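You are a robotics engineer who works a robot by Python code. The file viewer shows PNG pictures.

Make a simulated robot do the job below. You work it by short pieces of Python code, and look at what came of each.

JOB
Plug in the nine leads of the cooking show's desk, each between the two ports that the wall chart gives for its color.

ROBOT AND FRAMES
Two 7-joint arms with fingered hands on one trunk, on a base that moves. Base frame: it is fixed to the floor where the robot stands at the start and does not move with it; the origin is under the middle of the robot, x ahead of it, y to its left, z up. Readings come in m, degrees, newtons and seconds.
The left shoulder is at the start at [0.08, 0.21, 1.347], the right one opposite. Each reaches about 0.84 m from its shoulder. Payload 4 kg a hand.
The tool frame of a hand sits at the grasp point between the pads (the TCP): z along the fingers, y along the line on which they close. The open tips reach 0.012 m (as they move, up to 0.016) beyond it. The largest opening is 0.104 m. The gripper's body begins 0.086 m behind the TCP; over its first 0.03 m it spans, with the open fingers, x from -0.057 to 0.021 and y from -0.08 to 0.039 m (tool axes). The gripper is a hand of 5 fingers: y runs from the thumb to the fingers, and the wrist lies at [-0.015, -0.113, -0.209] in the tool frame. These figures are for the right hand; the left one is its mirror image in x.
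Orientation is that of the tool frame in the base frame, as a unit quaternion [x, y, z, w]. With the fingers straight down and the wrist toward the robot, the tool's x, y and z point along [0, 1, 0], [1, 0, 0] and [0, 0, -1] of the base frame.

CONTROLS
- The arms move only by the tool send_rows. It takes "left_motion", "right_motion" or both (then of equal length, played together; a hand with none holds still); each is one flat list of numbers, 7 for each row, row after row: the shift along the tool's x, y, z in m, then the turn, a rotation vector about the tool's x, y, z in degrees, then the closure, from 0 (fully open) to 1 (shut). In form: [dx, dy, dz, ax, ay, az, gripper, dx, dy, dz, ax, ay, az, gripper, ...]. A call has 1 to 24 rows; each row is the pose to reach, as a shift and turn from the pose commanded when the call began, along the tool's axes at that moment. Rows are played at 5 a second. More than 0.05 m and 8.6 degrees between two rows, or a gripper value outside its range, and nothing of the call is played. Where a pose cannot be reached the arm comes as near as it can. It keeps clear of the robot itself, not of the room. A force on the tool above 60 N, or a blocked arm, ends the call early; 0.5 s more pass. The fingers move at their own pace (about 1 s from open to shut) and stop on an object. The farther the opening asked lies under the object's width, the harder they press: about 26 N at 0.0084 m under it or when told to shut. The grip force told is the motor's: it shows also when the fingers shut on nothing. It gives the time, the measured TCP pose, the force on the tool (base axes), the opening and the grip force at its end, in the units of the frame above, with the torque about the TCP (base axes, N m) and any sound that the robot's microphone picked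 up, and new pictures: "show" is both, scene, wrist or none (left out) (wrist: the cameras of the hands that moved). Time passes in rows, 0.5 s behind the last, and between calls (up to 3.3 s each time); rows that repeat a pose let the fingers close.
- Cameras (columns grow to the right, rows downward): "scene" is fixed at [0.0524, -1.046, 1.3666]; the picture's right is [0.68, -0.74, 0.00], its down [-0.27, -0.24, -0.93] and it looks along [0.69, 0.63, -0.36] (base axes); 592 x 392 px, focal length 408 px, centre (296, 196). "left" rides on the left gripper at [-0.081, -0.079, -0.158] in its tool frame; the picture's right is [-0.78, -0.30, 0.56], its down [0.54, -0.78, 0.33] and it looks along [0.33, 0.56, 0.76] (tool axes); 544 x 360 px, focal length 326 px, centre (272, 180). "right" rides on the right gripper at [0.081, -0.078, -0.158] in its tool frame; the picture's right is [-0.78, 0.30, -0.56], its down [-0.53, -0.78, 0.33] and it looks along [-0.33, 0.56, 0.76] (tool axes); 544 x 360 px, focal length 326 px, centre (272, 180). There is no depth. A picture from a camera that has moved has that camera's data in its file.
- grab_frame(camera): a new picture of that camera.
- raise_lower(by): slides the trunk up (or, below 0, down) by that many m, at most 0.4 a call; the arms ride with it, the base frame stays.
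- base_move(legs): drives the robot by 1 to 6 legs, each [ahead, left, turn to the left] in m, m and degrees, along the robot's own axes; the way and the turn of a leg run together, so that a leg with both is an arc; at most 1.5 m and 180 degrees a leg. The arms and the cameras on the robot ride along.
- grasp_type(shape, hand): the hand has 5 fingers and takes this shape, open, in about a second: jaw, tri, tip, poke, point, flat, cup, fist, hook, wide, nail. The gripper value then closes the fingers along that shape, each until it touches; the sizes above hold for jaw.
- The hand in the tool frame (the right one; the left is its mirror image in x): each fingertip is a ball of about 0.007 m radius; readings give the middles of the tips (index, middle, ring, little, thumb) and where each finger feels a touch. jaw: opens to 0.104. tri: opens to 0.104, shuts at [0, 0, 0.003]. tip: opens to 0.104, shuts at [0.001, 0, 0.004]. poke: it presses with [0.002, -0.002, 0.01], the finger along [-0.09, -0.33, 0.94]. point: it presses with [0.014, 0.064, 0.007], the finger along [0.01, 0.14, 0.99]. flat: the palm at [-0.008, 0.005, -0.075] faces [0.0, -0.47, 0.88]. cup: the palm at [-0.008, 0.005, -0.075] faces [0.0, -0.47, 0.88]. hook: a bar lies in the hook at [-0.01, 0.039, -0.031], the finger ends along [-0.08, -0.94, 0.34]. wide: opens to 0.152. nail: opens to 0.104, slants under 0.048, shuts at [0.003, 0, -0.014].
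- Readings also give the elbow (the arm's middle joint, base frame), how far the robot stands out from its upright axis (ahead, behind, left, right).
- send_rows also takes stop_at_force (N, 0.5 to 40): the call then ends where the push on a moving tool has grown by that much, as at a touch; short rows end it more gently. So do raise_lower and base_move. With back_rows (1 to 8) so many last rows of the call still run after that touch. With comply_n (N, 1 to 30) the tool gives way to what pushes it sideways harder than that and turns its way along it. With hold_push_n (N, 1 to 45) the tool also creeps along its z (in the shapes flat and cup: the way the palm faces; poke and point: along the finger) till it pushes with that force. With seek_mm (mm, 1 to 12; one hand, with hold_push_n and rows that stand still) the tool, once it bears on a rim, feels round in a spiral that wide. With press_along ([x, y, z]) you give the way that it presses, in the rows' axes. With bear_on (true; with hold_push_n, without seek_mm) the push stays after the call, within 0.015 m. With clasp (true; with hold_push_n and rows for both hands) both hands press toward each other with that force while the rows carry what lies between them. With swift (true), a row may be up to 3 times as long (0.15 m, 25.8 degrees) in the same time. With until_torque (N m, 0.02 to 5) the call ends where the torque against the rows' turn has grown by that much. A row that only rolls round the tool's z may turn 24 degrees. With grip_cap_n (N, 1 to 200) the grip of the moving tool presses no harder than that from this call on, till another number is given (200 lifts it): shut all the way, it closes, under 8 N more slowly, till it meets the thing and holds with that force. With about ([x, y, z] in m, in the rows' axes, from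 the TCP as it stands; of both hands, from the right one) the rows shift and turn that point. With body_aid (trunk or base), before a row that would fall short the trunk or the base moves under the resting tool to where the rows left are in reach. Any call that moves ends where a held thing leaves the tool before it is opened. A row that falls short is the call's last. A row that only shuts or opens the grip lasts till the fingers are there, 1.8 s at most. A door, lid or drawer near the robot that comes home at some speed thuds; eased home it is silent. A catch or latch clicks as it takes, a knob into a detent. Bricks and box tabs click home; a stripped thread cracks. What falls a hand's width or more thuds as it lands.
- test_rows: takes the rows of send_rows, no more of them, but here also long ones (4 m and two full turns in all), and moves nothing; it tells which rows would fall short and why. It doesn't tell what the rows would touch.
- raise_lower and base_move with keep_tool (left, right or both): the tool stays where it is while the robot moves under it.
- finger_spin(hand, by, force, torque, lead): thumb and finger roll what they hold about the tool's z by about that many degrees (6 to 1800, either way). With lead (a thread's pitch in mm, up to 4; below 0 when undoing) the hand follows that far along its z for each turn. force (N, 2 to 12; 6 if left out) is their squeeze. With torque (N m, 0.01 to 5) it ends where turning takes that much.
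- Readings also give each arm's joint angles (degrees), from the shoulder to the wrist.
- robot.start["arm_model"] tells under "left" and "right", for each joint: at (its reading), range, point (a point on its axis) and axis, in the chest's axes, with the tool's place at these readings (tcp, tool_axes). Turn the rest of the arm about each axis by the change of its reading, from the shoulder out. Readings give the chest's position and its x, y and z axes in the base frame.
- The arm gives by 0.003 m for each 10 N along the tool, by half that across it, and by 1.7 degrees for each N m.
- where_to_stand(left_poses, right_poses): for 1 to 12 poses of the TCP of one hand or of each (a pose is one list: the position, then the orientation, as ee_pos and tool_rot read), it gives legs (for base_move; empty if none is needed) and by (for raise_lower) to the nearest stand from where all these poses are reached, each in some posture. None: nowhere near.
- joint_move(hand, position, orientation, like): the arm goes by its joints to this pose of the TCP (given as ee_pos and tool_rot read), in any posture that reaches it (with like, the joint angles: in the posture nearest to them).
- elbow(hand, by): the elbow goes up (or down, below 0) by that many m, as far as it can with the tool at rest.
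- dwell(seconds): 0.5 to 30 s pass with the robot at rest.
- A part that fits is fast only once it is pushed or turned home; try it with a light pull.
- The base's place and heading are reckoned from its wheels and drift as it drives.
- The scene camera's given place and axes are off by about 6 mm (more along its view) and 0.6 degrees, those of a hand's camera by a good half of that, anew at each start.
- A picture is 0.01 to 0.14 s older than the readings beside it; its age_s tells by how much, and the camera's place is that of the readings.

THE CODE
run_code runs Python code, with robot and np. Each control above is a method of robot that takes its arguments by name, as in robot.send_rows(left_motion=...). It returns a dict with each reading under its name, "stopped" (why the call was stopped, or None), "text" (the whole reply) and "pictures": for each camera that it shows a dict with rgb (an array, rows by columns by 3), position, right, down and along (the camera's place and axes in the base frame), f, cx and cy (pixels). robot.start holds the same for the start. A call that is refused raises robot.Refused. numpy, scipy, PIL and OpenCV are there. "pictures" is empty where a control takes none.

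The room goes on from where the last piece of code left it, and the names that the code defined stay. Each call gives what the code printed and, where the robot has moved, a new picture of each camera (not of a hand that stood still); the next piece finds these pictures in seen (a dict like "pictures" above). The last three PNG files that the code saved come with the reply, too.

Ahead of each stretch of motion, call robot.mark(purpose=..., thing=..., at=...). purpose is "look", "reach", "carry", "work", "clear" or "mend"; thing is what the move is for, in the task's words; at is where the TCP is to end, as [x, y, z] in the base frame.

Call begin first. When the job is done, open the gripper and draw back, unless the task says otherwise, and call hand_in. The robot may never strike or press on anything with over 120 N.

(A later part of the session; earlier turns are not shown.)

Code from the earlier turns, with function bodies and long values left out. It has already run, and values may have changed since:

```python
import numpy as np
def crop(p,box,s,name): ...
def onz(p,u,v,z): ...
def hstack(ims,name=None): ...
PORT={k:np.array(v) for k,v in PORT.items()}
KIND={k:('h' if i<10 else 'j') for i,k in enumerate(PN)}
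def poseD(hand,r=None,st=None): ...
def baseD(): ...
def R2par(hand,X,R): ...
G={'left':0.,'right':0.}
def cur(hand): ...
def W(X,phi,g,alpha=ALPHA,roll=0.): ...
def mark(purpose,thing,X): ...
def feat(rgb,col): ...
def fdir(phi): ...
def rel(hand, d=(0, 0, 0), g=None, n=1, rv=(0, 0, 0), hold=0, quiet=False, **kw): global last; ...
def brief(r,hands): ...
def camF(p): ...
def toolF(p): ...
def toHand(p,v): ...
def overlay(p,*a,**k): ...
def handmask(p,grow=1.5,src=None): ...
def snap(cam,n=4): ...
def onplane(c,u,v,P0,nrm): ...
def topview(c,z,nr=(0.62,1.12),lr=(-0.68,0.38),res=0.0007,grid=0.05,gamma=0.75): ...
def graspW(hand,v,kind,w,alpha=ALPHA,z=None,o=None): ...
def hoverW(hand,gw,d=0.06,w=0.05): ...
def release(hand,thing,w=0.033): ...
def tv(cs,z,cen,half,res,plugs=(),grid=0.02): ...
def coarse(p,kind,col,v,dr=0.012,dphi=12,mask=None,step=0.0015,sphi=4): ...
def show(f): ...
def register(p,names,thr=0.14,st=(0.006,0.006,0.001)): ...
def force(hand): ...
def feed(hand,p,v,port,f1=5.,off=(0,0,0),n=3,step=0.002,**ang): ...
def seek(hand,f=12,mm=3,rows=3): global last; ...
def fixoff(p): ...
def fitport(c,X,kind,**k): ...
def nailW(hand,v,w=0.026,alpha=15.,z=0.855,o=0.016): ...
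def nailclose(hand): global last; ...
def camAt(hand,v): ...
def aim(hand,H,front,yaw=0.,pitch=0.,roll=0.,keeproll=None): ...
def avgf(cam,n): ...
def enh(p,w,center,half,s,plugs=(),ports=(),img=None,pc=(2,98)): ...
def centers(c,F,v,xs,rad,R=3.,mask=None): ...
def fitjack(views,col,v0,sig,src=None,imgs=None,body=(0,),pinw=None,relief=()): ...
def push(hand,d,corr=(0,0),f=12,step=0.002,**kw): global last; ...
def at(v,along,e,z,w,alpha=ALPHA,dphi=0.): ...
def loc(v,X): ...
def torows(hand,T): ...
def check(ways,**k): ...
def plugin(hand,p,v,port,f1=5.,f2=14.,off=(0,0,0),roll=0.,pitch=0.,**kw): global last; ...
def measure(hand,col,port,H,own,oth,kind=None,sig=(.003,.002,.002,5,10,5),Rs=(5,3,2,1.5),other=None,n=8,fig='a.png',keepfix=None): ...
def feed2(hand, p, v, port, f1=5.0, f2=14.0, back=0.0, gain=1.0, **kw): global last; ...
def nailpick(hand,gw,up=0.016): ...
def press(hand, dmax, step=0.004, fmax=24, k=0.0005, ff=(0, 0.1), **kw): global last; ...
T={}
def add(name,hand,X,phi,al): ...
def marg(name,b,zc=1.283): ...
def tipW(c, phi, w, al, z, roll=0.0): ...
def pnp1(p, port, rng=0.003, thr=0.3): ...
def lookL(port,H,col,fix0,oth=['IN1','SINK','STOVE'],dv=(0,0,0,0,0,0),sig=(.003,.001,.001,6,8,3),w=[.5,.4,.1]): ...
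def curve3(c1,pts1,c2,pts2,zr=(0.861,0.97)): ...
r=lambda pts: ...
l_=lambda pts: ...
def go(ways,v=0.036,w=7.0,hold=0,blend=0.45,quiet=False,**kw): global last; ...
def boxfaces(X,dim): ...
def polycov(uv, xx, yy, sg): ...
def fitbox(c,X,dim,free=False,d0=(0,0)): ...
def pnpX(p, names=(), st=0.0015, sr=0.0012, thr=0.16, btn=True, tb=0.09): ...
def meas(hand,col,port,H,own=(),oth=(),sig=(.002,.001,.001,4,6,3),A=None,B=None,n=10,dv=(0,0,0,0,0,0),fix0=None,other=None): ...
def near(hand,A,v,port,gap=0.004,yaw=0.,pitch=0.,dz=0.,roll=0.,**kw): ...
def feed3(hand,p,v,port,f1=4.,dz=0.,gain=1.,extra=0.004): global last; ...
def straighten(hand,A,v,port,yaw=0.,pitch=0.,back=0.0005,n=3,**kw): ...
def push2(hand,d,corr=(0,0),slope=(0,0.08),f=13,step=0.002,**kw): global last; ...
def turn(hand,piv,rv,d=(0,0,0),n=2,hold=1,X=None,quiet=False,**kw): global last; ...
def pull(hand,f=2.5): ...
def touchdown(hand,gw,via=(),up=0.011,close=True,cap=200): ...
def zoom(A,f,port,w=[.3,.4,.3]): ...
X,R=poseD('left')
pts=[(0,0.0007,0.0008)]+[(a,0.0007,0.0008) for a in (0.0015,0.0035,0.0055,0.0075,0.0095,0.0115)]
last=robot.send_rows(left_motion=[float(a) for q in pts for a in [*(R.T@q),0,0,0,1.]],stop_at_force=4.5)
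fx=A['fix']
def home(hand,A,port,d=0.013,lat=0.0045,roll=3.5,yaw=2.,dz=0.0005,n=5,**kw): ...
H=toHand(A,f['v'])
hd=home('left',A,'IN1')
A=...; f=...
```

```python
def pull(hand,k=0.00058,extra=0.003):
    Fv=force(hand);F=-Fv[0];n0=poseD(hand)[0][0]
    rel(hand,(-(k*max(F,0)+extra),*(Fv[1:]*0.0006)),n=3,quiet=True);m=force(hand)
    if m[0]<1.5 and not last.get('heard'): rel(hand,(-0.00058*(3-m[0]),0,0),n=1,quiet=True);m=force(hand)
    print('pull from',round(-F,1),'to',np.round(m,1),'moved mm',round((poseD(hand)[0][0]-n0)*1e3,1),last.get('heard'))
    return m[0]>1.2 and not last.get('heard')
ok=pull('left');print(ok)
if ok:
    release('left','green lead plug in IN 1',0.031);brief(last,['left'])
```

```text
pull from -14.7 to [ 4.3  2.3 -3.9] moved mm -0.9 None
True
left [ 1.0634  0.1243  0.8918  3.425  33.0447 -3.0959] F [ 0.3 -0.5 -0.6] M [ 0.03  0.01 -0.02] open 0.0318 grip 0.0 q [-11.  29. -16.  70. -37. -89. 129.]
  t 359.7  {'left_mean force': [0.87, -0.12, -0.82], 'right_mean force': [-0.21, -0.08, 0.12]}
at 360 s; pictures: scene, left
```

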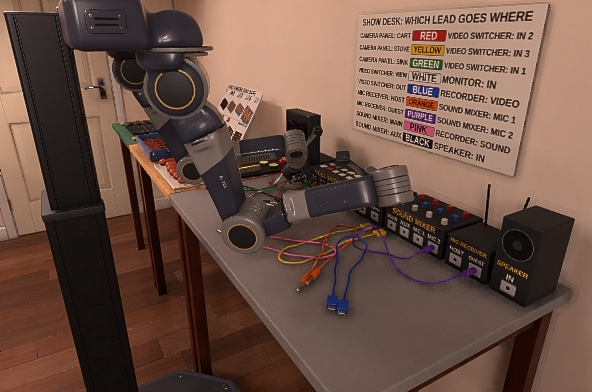

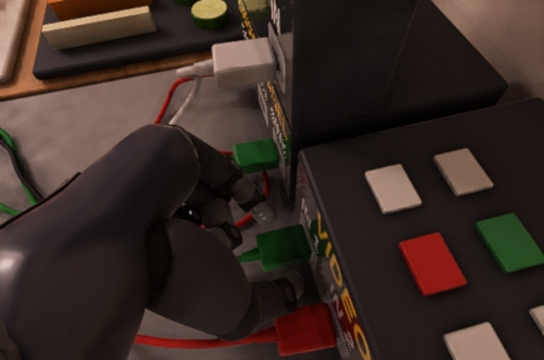

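```python
R62=snap('right',10);pnpX(R62,['OUT','IN3','VIDEO'],btn=False);cR=camF(R62)
print([np.round(onz(cR,u/5,40+v/5,0.867),3).tolist() for u,v in [(420,570),(460,612),(503,665),(215,628),(325,645),(432,658)]])
tv([cR],0.866,(0.88,0.13),0.2,0.0004,grid=0.02).save('a.png')
```

```text
pnpX right ['OUT'] fix [ 0.1 -0.3 -0.3] [-0.01  0.   -0.  ] res [0.01]
[[0.924, 0.113, 0.867], [0.926, 0.083, 0.867], [0.927, 0.049, 0.867], [0.869, 0.107, 0.867], [0.891, 0.083, 0.867], [0.912, 0.062, 0.867]]
at 360 s; pictures: a.png
```

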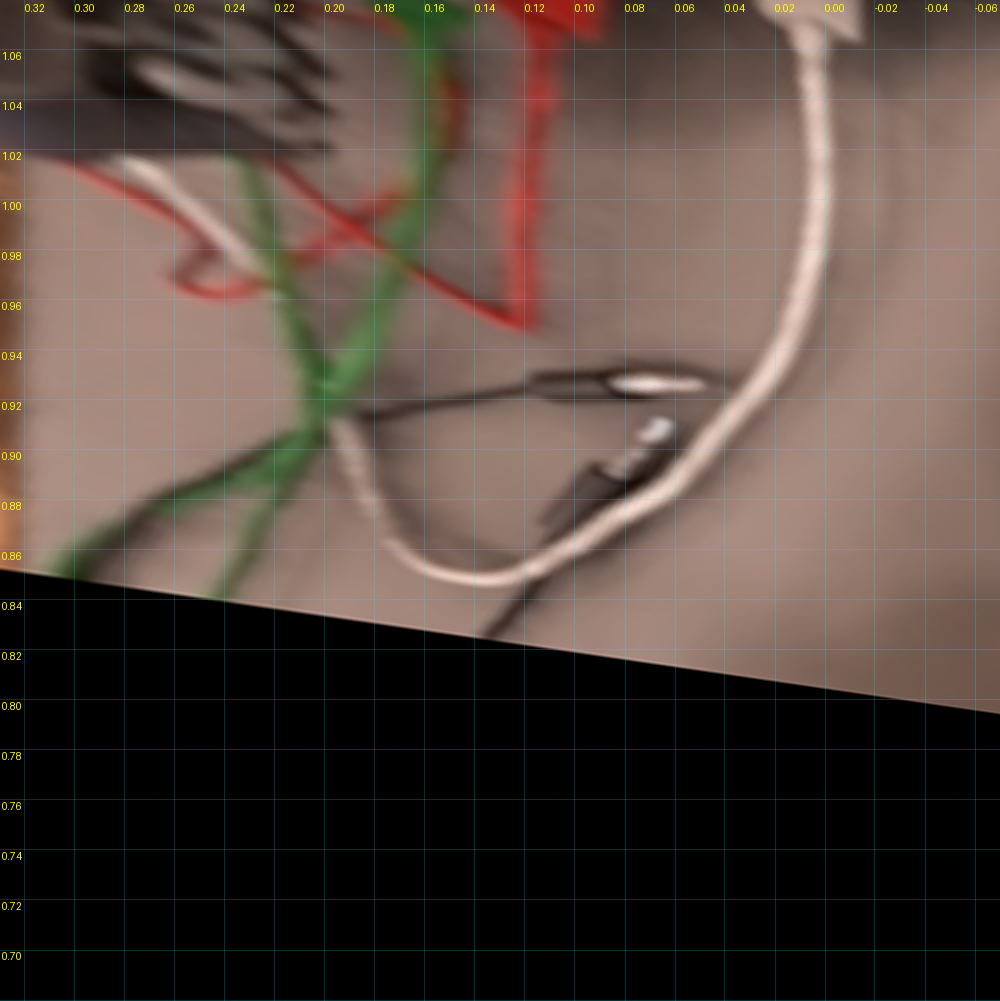

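```python
g=G['left'];c0=cur('left')
vb=np.array([0.926,0.083,0.8672,-87,0,0])
gw=nailW('left',vb,0.026);hv=hoverW('left',gw,0.075,0.03);hv[6]=g;print(gw,hv)
mark('reach','black lead, first plug',gw)
ways={'left':[c0+[-0.014,0,0.03,0,0,0,0],W([0.98,0.115,0.955],-35,g,25),hv]}
if check({'left':ways['left']+[gw]}):
    go(ways)
    last=robot.grasp_type(shape='nail',hand='left');G['left']=0.;brief(last,['left'])
L63=snap('left',10);R63=snap('right',10);pnpX(L63,['IN3','OUT','VIDEO']);pnpX(R63,['OUT','IN3','VIDEO'],btn=False)
crop(L63,(0,0,544,360),2.5,'a.png');tv([camF(L63),camF(R63)],0.867,(0.91,0.11),0.08,0.0002,grid=0.01).save('b.png')
```

```text
[  0.9258   0.0972   0.855  -87.      15.       0.       0.75  ] [  0.8965   0.0812   0.9221 -87.      15.       0.       0.7019]
18 rows: ['every row is in reach']
left [  0.8939   0.0809   0.9242 -87.0503  15.1488   0.0219] F [-1.1 -0.6  0. ] M [ 0.02 -0.03  0.  ] open 0.0319 grip 0.0 q [  7.  -4. -11. 118.   7. -75.  13.]
  t 363.4  
left [  0.894    0.0808   0.9242 -86.8909  15.1514   0.0007] F [ 0.6 -0.  -0.1] M [-0.03  0.    0.  ] open 0.0936 grip 0.1 q [  7.  -4. -11. 118.   7. -75.  13.]
  t 364.3  
pnpX left ['IN3', 'OUT', (0, 0), (0, 1), (1, 0)] fix [ 0.6 -0.1 -0. ] [-0.02  0.    0.01] res [0.02 0.05 0.12 0.13 0.23]
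pnpX right ['OUT'] fix [ 0.1 -0.3 -0.2] [-0.01  0.   -0.  ] res [0.01]
at 366 s; pictures: scene, left, a.png, b.png
```

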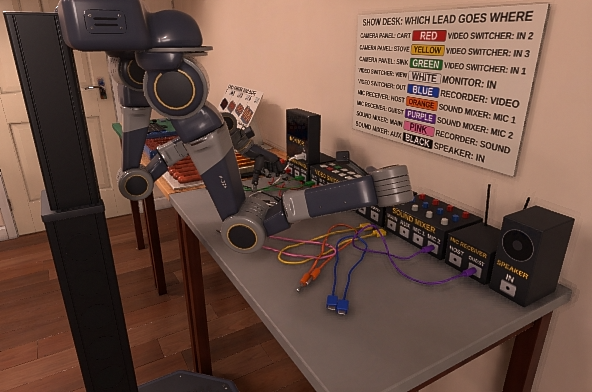

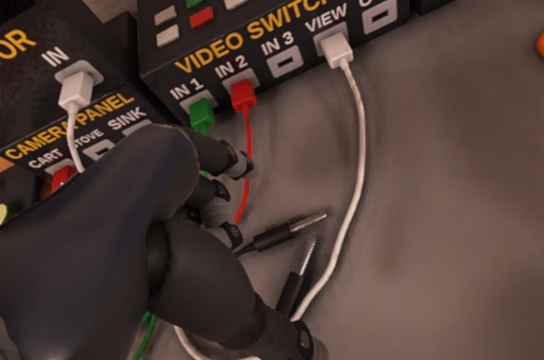

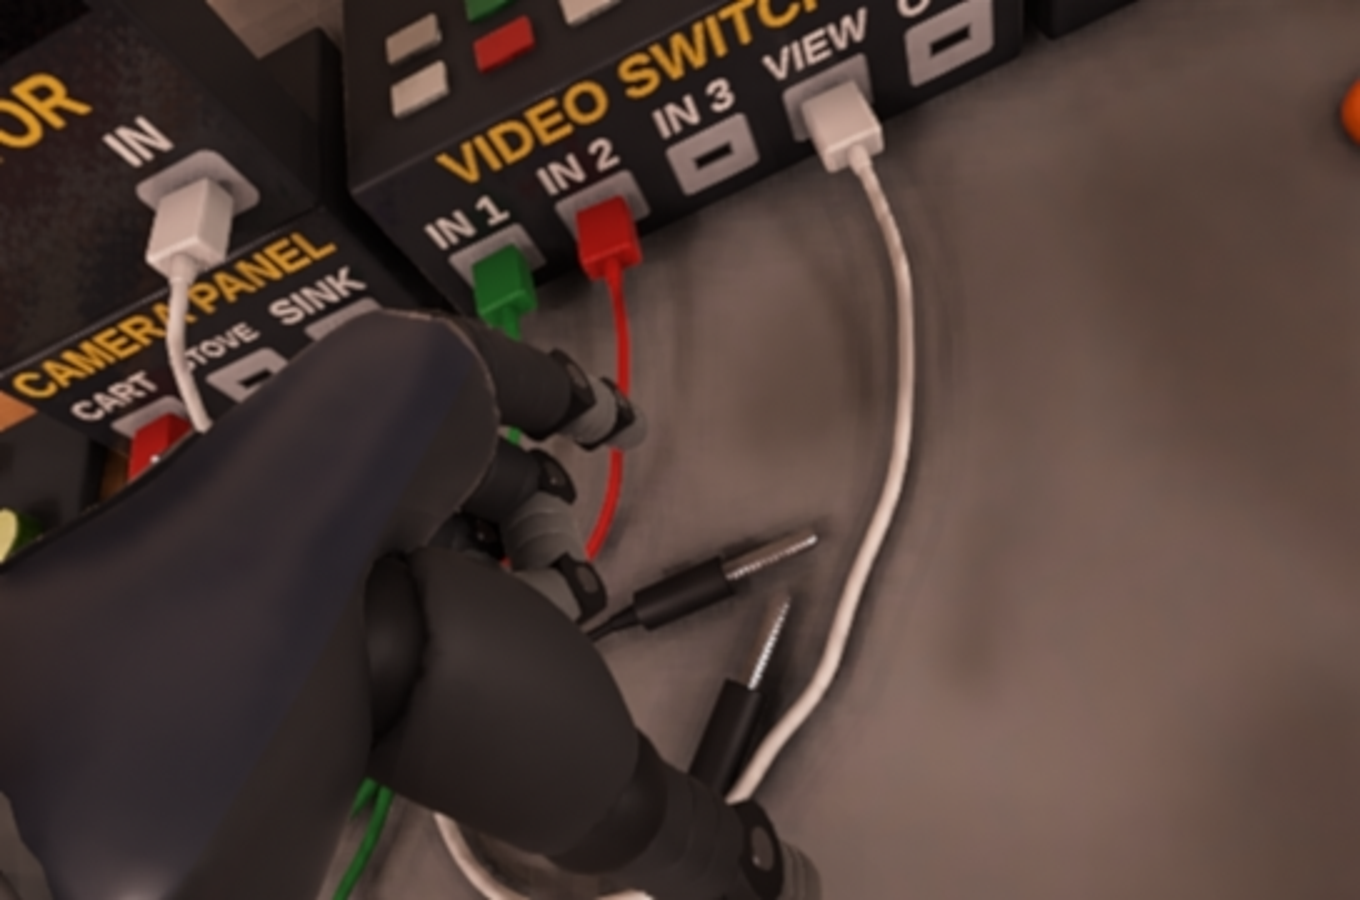

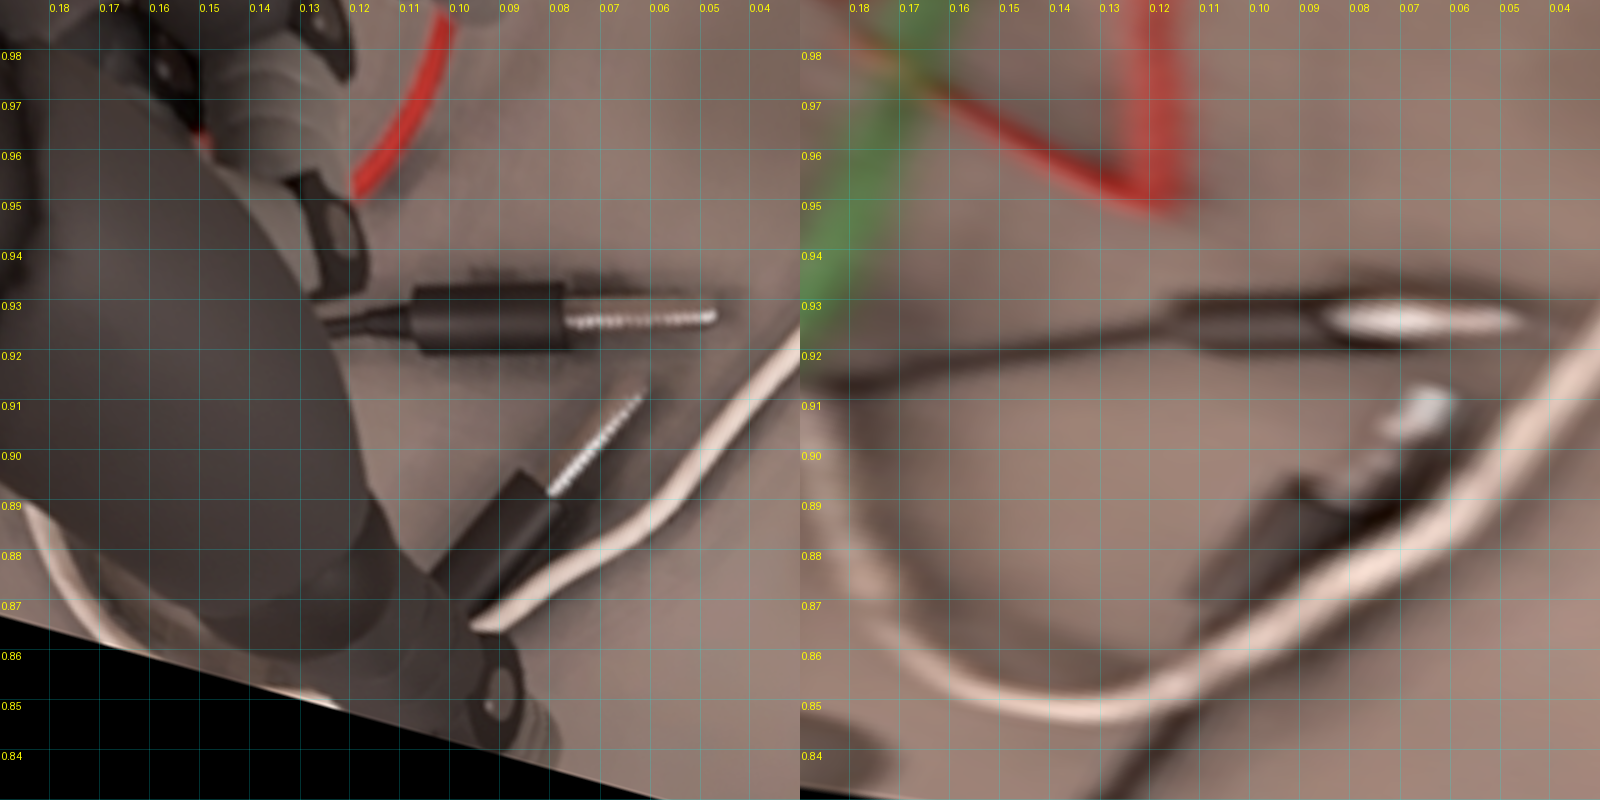

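```python
fb=fitjack([L63],'black',[0.9265,0.077,0.8672,-88.5,0,0],[.002,.002,.0002,3,.3,.01]);show(fb);vb=fb['v'].copy()
overlay(L63,[('j',vb)],center=vb[:3],half=(66,50),s=6,pts=np.concatenate([fb['pts'][0],fb['cpts'][0]]),gamma=0.6).save('b.png')
vb[:3]-=fixoff(L63)
vs=vb.copy();ctr=vb[:3]-0.018*fdir(vb[3]);vs[3]-=24;vs[:3]=ctr+0.018*fdir(vs[3])
gs=nailW('left',vs,0.026,o=0.018);print(gs)
go({'left':[gs+[0,0,0.022,0,0,0,0]]},v=0.014,hold=1);print(last['left_fingertips'][0],last['left_fingertips'][4])
L64=snap('left',6);R64=snap('right',6);pnpX(R64,['OUT'],btn=False)
hstack([overlay(L64,[('j',vb)],center=vb[:3],half=(80,70),s=5,gamma=0.6),overlay(R64,[],center=vb[:3],half=(60,50),s=7,gamma=0.6)],'a.png')
```

```text
[  0.9263   0.0772   0.8672 -88.8465  -0.009   -0.    ] med 0.1 n 97 bias [0.13] sd [0.1 0.2 0.2] [0.3 0.3 0. ]
[   0.9252    0.0935    0.855  -112.8465   15.        0.        0.75  ]
left [   0.9267    0.0916    0.8769 -112.9174   15.4208    0.1931] F [ 0.1  0.5 -0.6] M [-0.    0.01  0.01] open 0.0283 grip 5.1 q [ 13.   6.  -6.  98.  30. -77. -24.]
  t 370.0  
[-0.0019, 0.02, -0.0132] [-0.002, -0.0234, -0.0149]
pnpX right ['OUT'] fix [ 0.1 -0.3 -0.2] [-0.01  0.   -0.  ] res [0.01]
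at 370 s; pictures: scene, left, b.png, a.png
```

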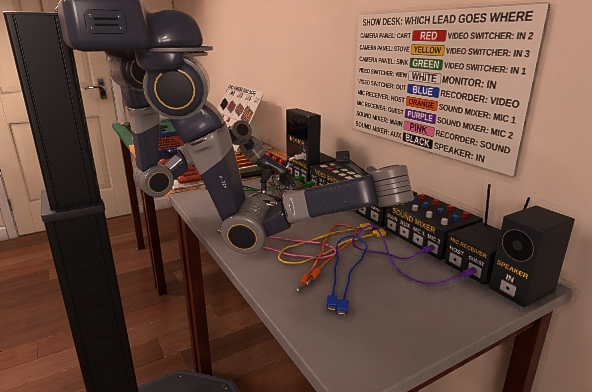

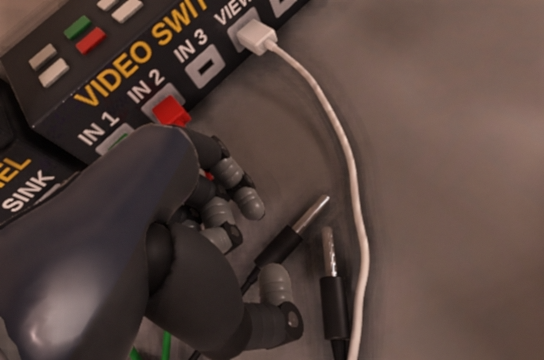

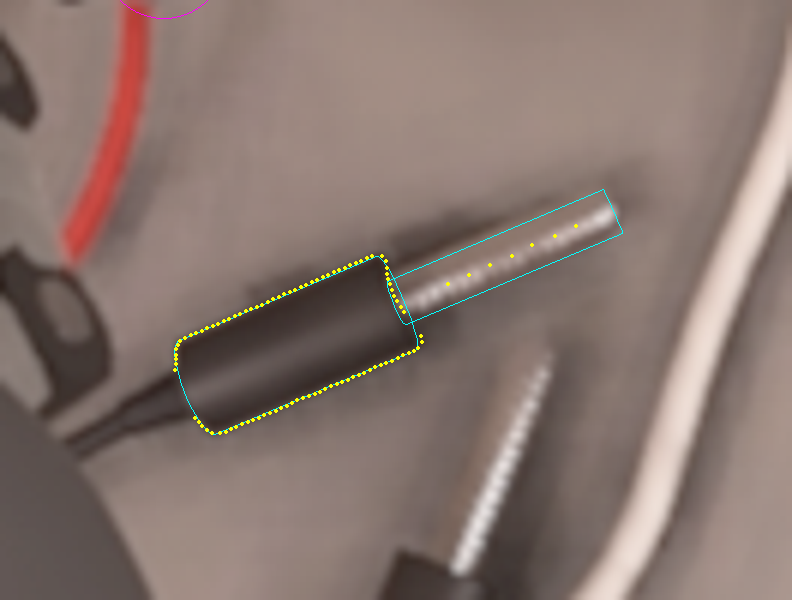

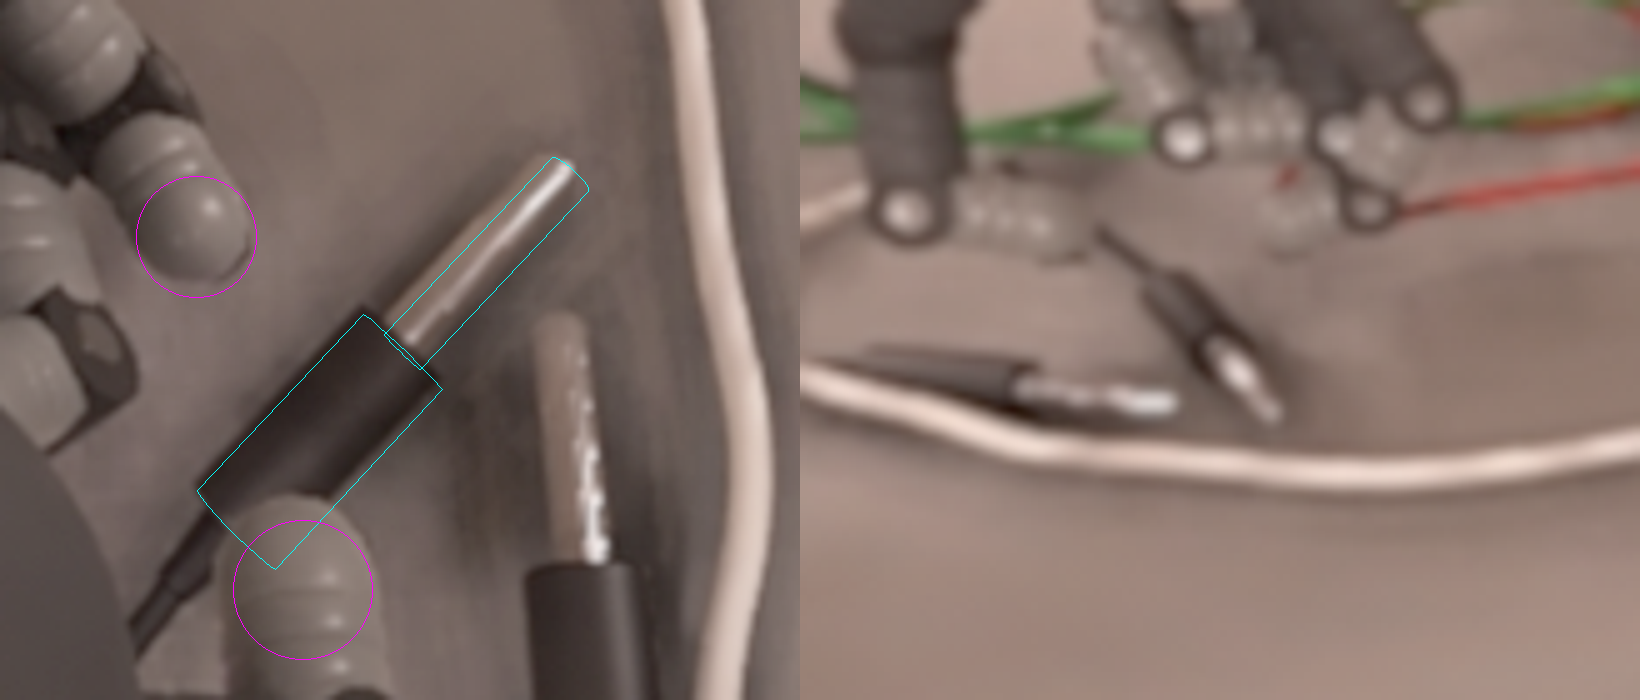

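```python
import inspect
L=snap('left',8);Rr=snap('right',8);S=snap('scene',8)
from PIL import Image
for nm,p in (('l',L),('r',Rr),('s',S)):
    im=Image.fromarray(np.clip(255*(p['rgb']/255.)**0.7,0,255).astype(np.uint8));im=im.resize((im.width*2,im.height*2),Image.LANCZOS);im.save(nm+'.png')
print(np.round(cur('left'),4),np.round(cur('right'),4),baseD(),np.round(gs,4),np.round(vb,4))
```

```text
[   0.9267    0.0916    0.8769 -112.9174   15.4208    0.1931    0.75  ] [  0.9304  -0.2816   0.9993 122.1952  35.1601 -21.8552   0.7308] [ 0.4667 -0.0484 -0.1119] [   0.9252    0.0935    0.855  -112.8465   15.        0.        0.75  ] [  0.9257   0.0773   0.8672 -88.8465  -0.009   -0.    ]
at 370 s; pictures: l.png, r.png, s.png
```

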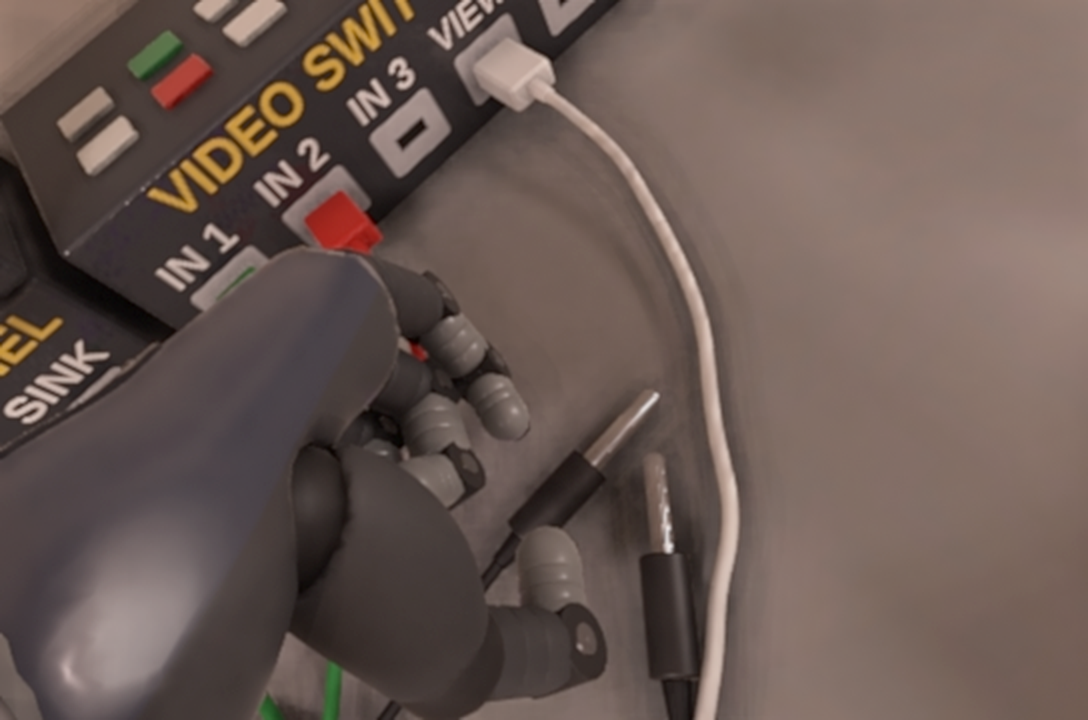

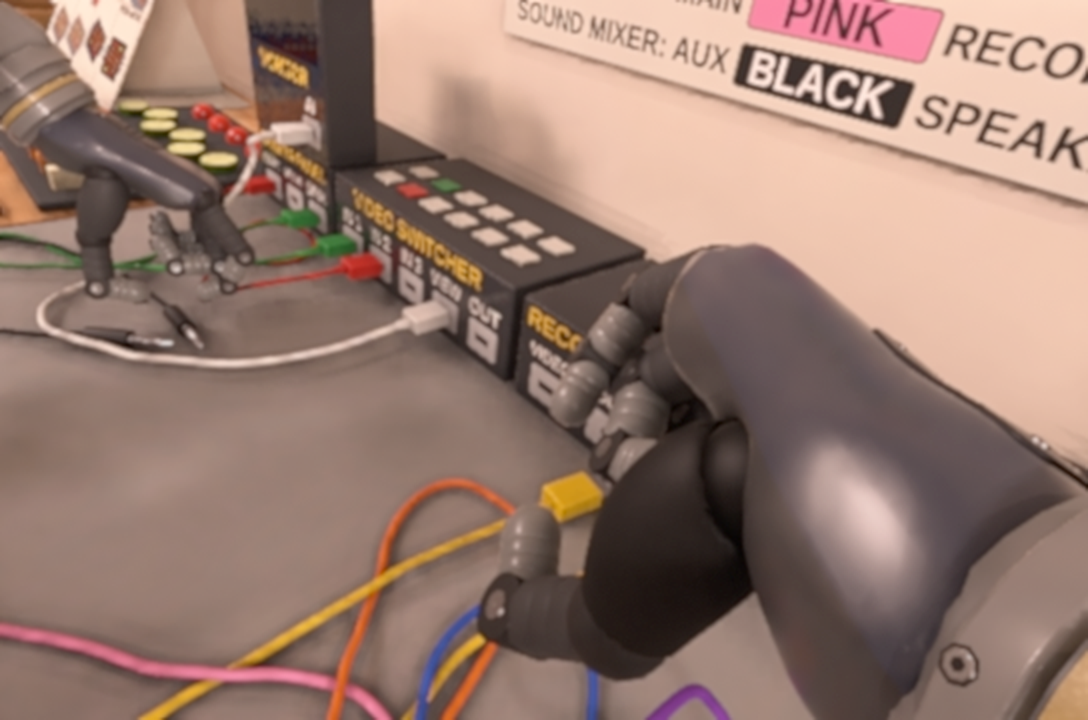

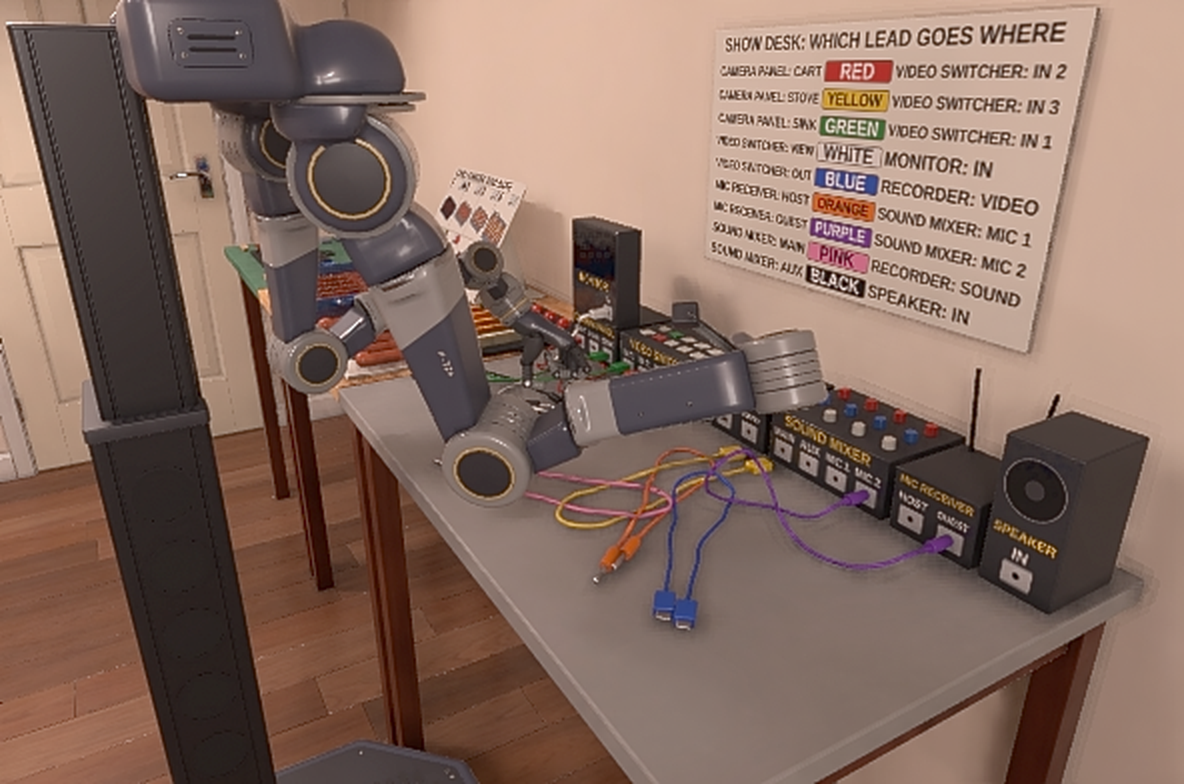

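```python
gs2=gs.copy();gs2[0]+=0.0007
mark('reach','black lead plug',gs2)
go({'left':[gs2+[0,0,0.008,0,0,0,0],gs2+[0,0,0.0005,0,0,0,0]]},v=0.006,stop_at_force=3)
L=snap('left',8);Rr=snap('right',8)
hstack([overlay(L,[('j',vb)],center=vb[:3],half=(110,80),s=4,gamma=0.6),overlay(Rr,[('j',vb)],center=vb[:3],half=(60,45),s=7,gamma=0.6)],'a.png')
```

```text
left [   0.9259    0.0947    0.8552 -113.1444   14.7703   -0.3655] F [0.1 0.1 0.3] M [ 0.01 -0.01  0.  ] open 0.0262 grip 0.0 q [ 13.   5.  -5.  95.  30. -74. -27.]
  t 371.6
at 372 s; pictures: scene, left, a.png
```

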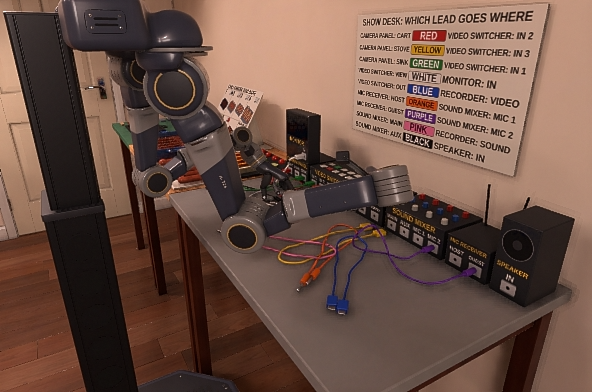

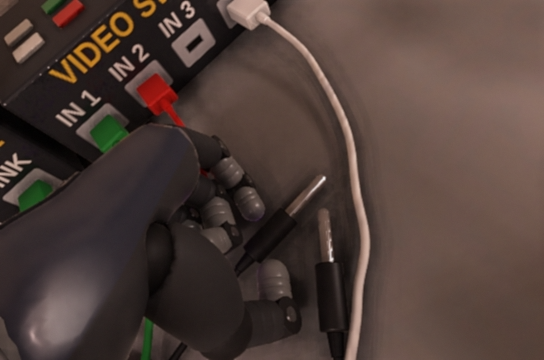

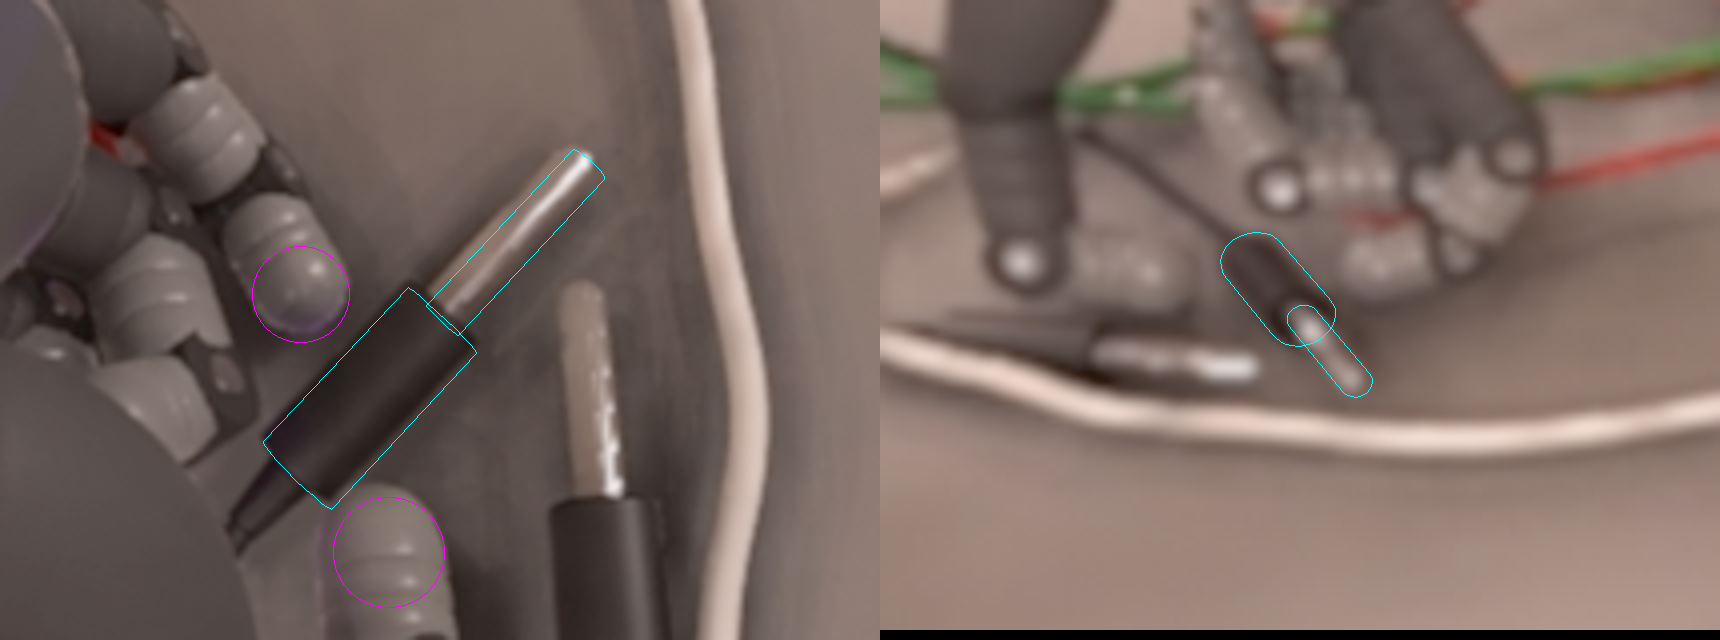

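```python
f=fitjack([L],'black',vb,[.002,.002,.0002,4,.3,.01]);show(f);vb=f['v']
gw=nailW('left',vb,0.026,o=0.018);print(np.round(gw,4))
gw[2]=0.8555
if check({'left':[gw]}):
    go({'left':[gw]},v=0.01,w=6,stop_at_force=3)
    L=snap('left',8);Rr=snap('right',8)
    f=fitjack([L],'black',vb,[.002,.002,.0002,4,.3,.01]);show(f)
    hstack([overlay(L,[('j',f['v'])],center=vb[:3],half=(110,80),s=4,gamma=0.6),overlay(Rr,[('j',f['v'])],center=vb[:3],half=(60,45),s=7,gamma=0.6)],'a.png')
```

```text
[  0.9268   0.0763   0.8672 -88.6981  -0.0101  -0.    ] med 0.1 n 133 bias [0.18] sd [0.1 0.1 0.2] [0.2 0.3 0. ]
[  0.9269   0.0925   0.855  -88.6981  15.       0.       0.75  ]
6 rows: ['every row is in reach']
left [  0.9262   0.0934   0.8554 -88.3574  15.0778   0.1036] F [ 0.1 -0.3 -0.3] M [-0.03  0.03 -0.04] open 0.0262 grip 0.1 q [  8.  -3.  -9. 102.  12. -62.   5.]
  t 373.4  
[  0.9257   0.0765   0.8672 -88.1513  -0.0084  -0.    ] med 0.12 n 106 bias [-0.22] sd [0.1 0.2 0.2] [0.2 0.3 0. ]
at 373 s; pictures: scene, left, a.png
```

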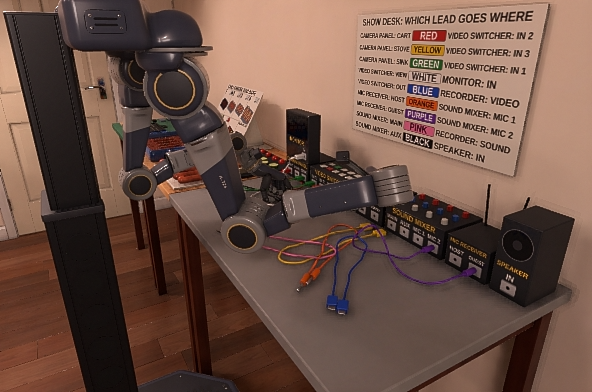

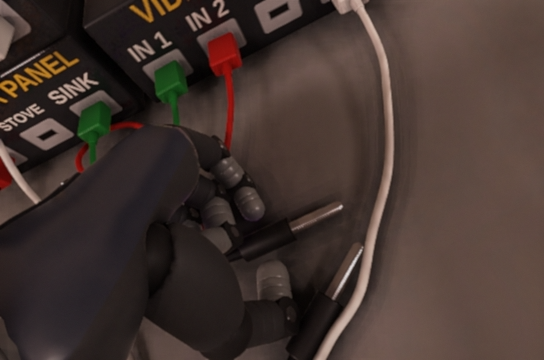

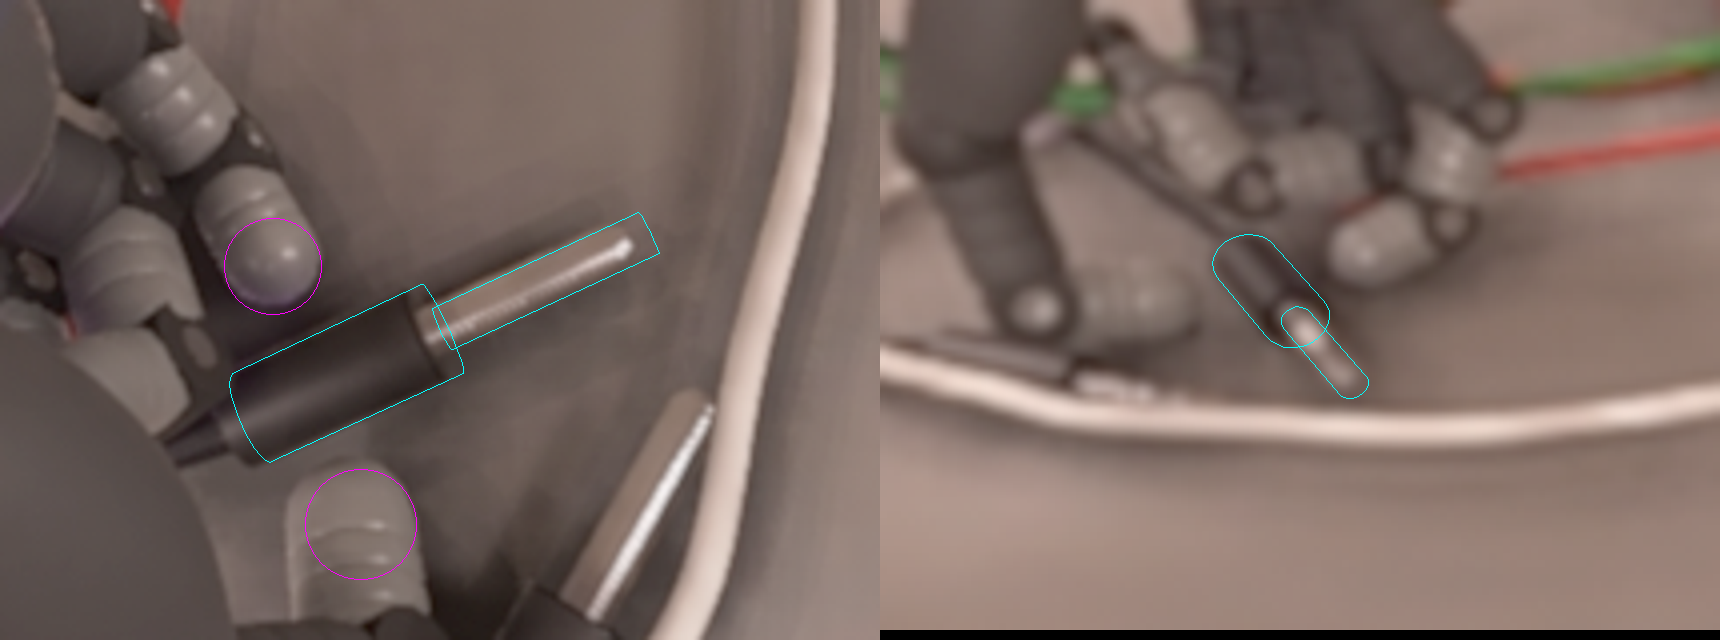

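```python
rel('left',(0,0.0008,-0.005),n=5,stop_at_force=2.5)
nailclose('left')
L=snap('left',8)
overlay(L,[('j',f['v'])],center=vb[:3],half=(110,80),s=4,gamma=0.6).save('a.png')
```

```text
left [  0.9246   0.0922   0.8542 -88.5375  15.0968  -0.0345] F [ 0.2 -0.9  2. ] M [-0.01  0.06  0.02] open 0.026 grip 0.0 q [  9.  -3.  -9. 102.  12. -62.   4.]
  t 374.9 stopped in row 5 (left hand): the force on the tool changed by as much as was asked; the commanded pose now lies on the row's line, as far along as the tool got {'left_touch': [None, None, None, None, [0.0022, -0.0229, -0.0064]]}
left [  0.9245   0.0926   0.8542 -88.5165  15.0747   0.1246] F [-0.3  1.2  2.5] M [0.01 0.   0.  ] open 0.0075 grip 6.2 q [  9.  -3.  -9. 102.  12. -62.   4.]
  t 376.9  {'left_mean force': [-0.34, 0.21, 2.69], 'left_touch': [[-0.0033, 0.006, -0.0129], None, None, None, [-0.0021, -0.0085, -0.014]], 'right_mean force': [-0.21, -0.16, 0.11]}
  tips [-0.0031, 0.0093, -0.013] [-0.0024, -0.0137, -0.0152]
at 377 s; pictures: scene, left, a.png
```

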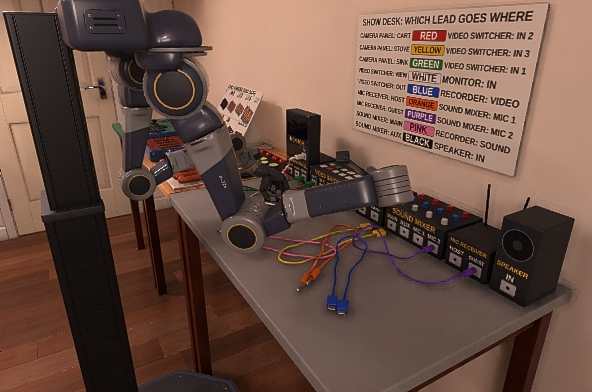

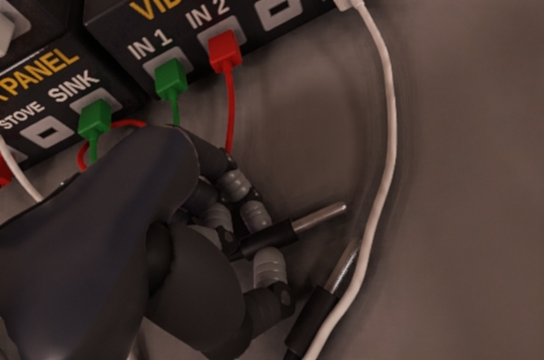

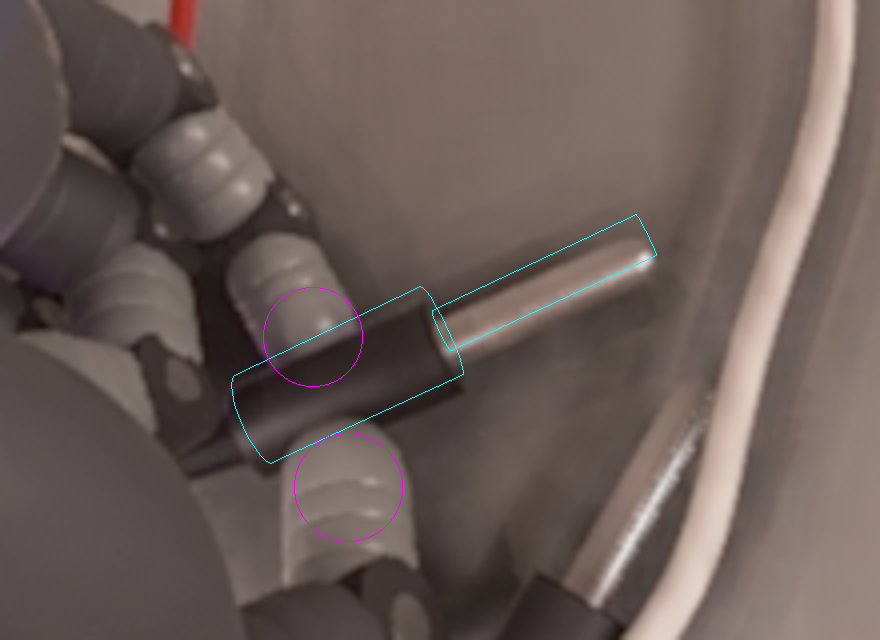

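```python
c=cur('left');print(np.round(c,4))
mark('carry','black lead plug to AUX',[1.03,-0.314,0.875])
rel('left',(0,0,0.024),n=3,quiet=True)
rel('left',(0,-0.02,0.03),n=2,grip_cap_n=14)
L=snap('left',8);Rr=snap('right',8)
v0=vb.copy();v0[:3]=np.array([0.9238,0.0775,0.8672])+cur('left')[:3]-c[:3]
f=fitjack([L,Rr],'black',v0,[.002,.002,.002,5,5,.01]);show(f);HL=toHand(L,f['v']);print(HL[0])
hstack([overlay(L,[('j',f['v'])],center=f['v'][:3],half=(110,80),s=4,gamma=0.6),overlay(Rr,[('j',f['v'])],center=f['v'][:3],half=(100,75),s=4,gamma=0.6)],'a.png')
for k in ['blkR','AUX_L','SPK_R']: print(k,T[k][0],np.round(R2par(*T[k]),3))
```

```text
[  0.9245   0.0926   0.8542 -88.5165  15.0747   0.1246   1.    ]
left [  0.9257   0.0718   0.9056 -88.5165  15.0747   0.1246] F [-0.6  0.1 -0.7] M [ 0.01 -0.02  0.  ] open 0.0072 grip 5.8 q [  6.   1. -11. 110.   8. -71.  12.]
  t 378.8  {'left_touch': [[-0.0039, 0.0057, -0.0131], None, None, None, [-0.0032, -0.0079, -0.0139]]}
[  0.925    0.0563   0.9207 -88.1104   4.8026  -0.    ] med 0.04 n 76 bias [0.17] sd [0.6 0.3 1.4] [1.6 3.3 0. ]
[-0.021  -0.0014 -0.0122]
blkR right [  0.87    0.05    0.855 -65.     15.      0.   ]
AUX_L left [ 1.069 -0.314  0.871 -0.    15.     0.   ]
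SPK_R right [ 1.069 -0.609  0.871 -0.    15.     0.   ]
at 379 s; pictures: scene, left, a.png
```

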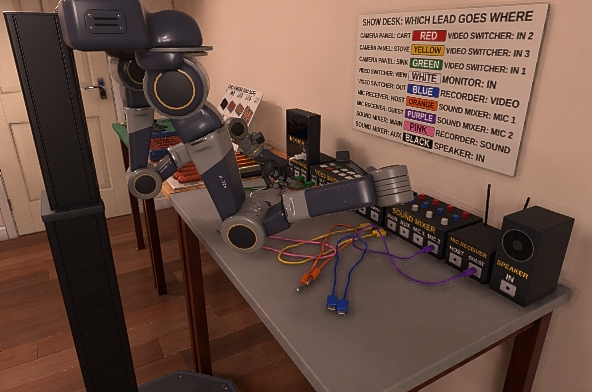

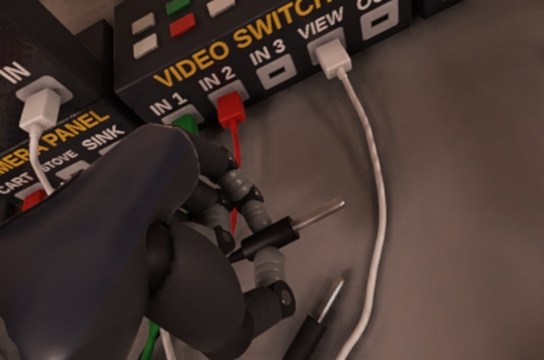

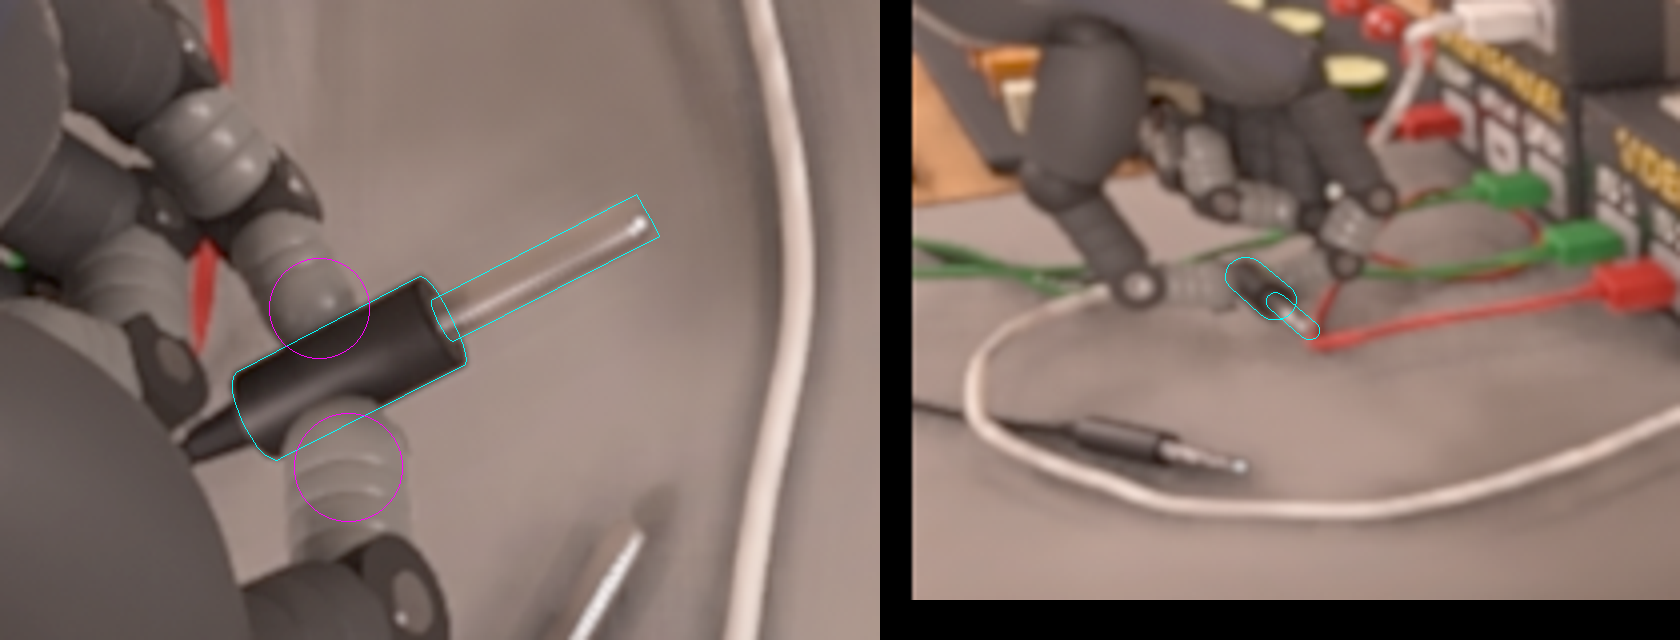

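```python
S=snap('scene',8)
crop(np.clip(255*(Rr['rgb']/255.)**0.6,0,255).astype(np.uint8),(0,60,240,220),6,'a.png')
crop(np.clip(255*(S['rgb']/255.)**0.7,0,255).astype(np.uint8),(170,130,350,260),7,'b.png')
wl=[W([0.90,-0.08,0.935],-92,1,15),W([0.84,-0.28,0.94],-95,1,15)]
wr=[W([0.88,-0.40,1.03],105,G['right'],30,-12),W([0.80,-0.56,1.03],80,G['right'],20,0)]
check({'left':wl,'right':wr})
```

```text
13 rows: ['every row is in reach']
at 379 s; pictures: scene, a.png, b.png
```

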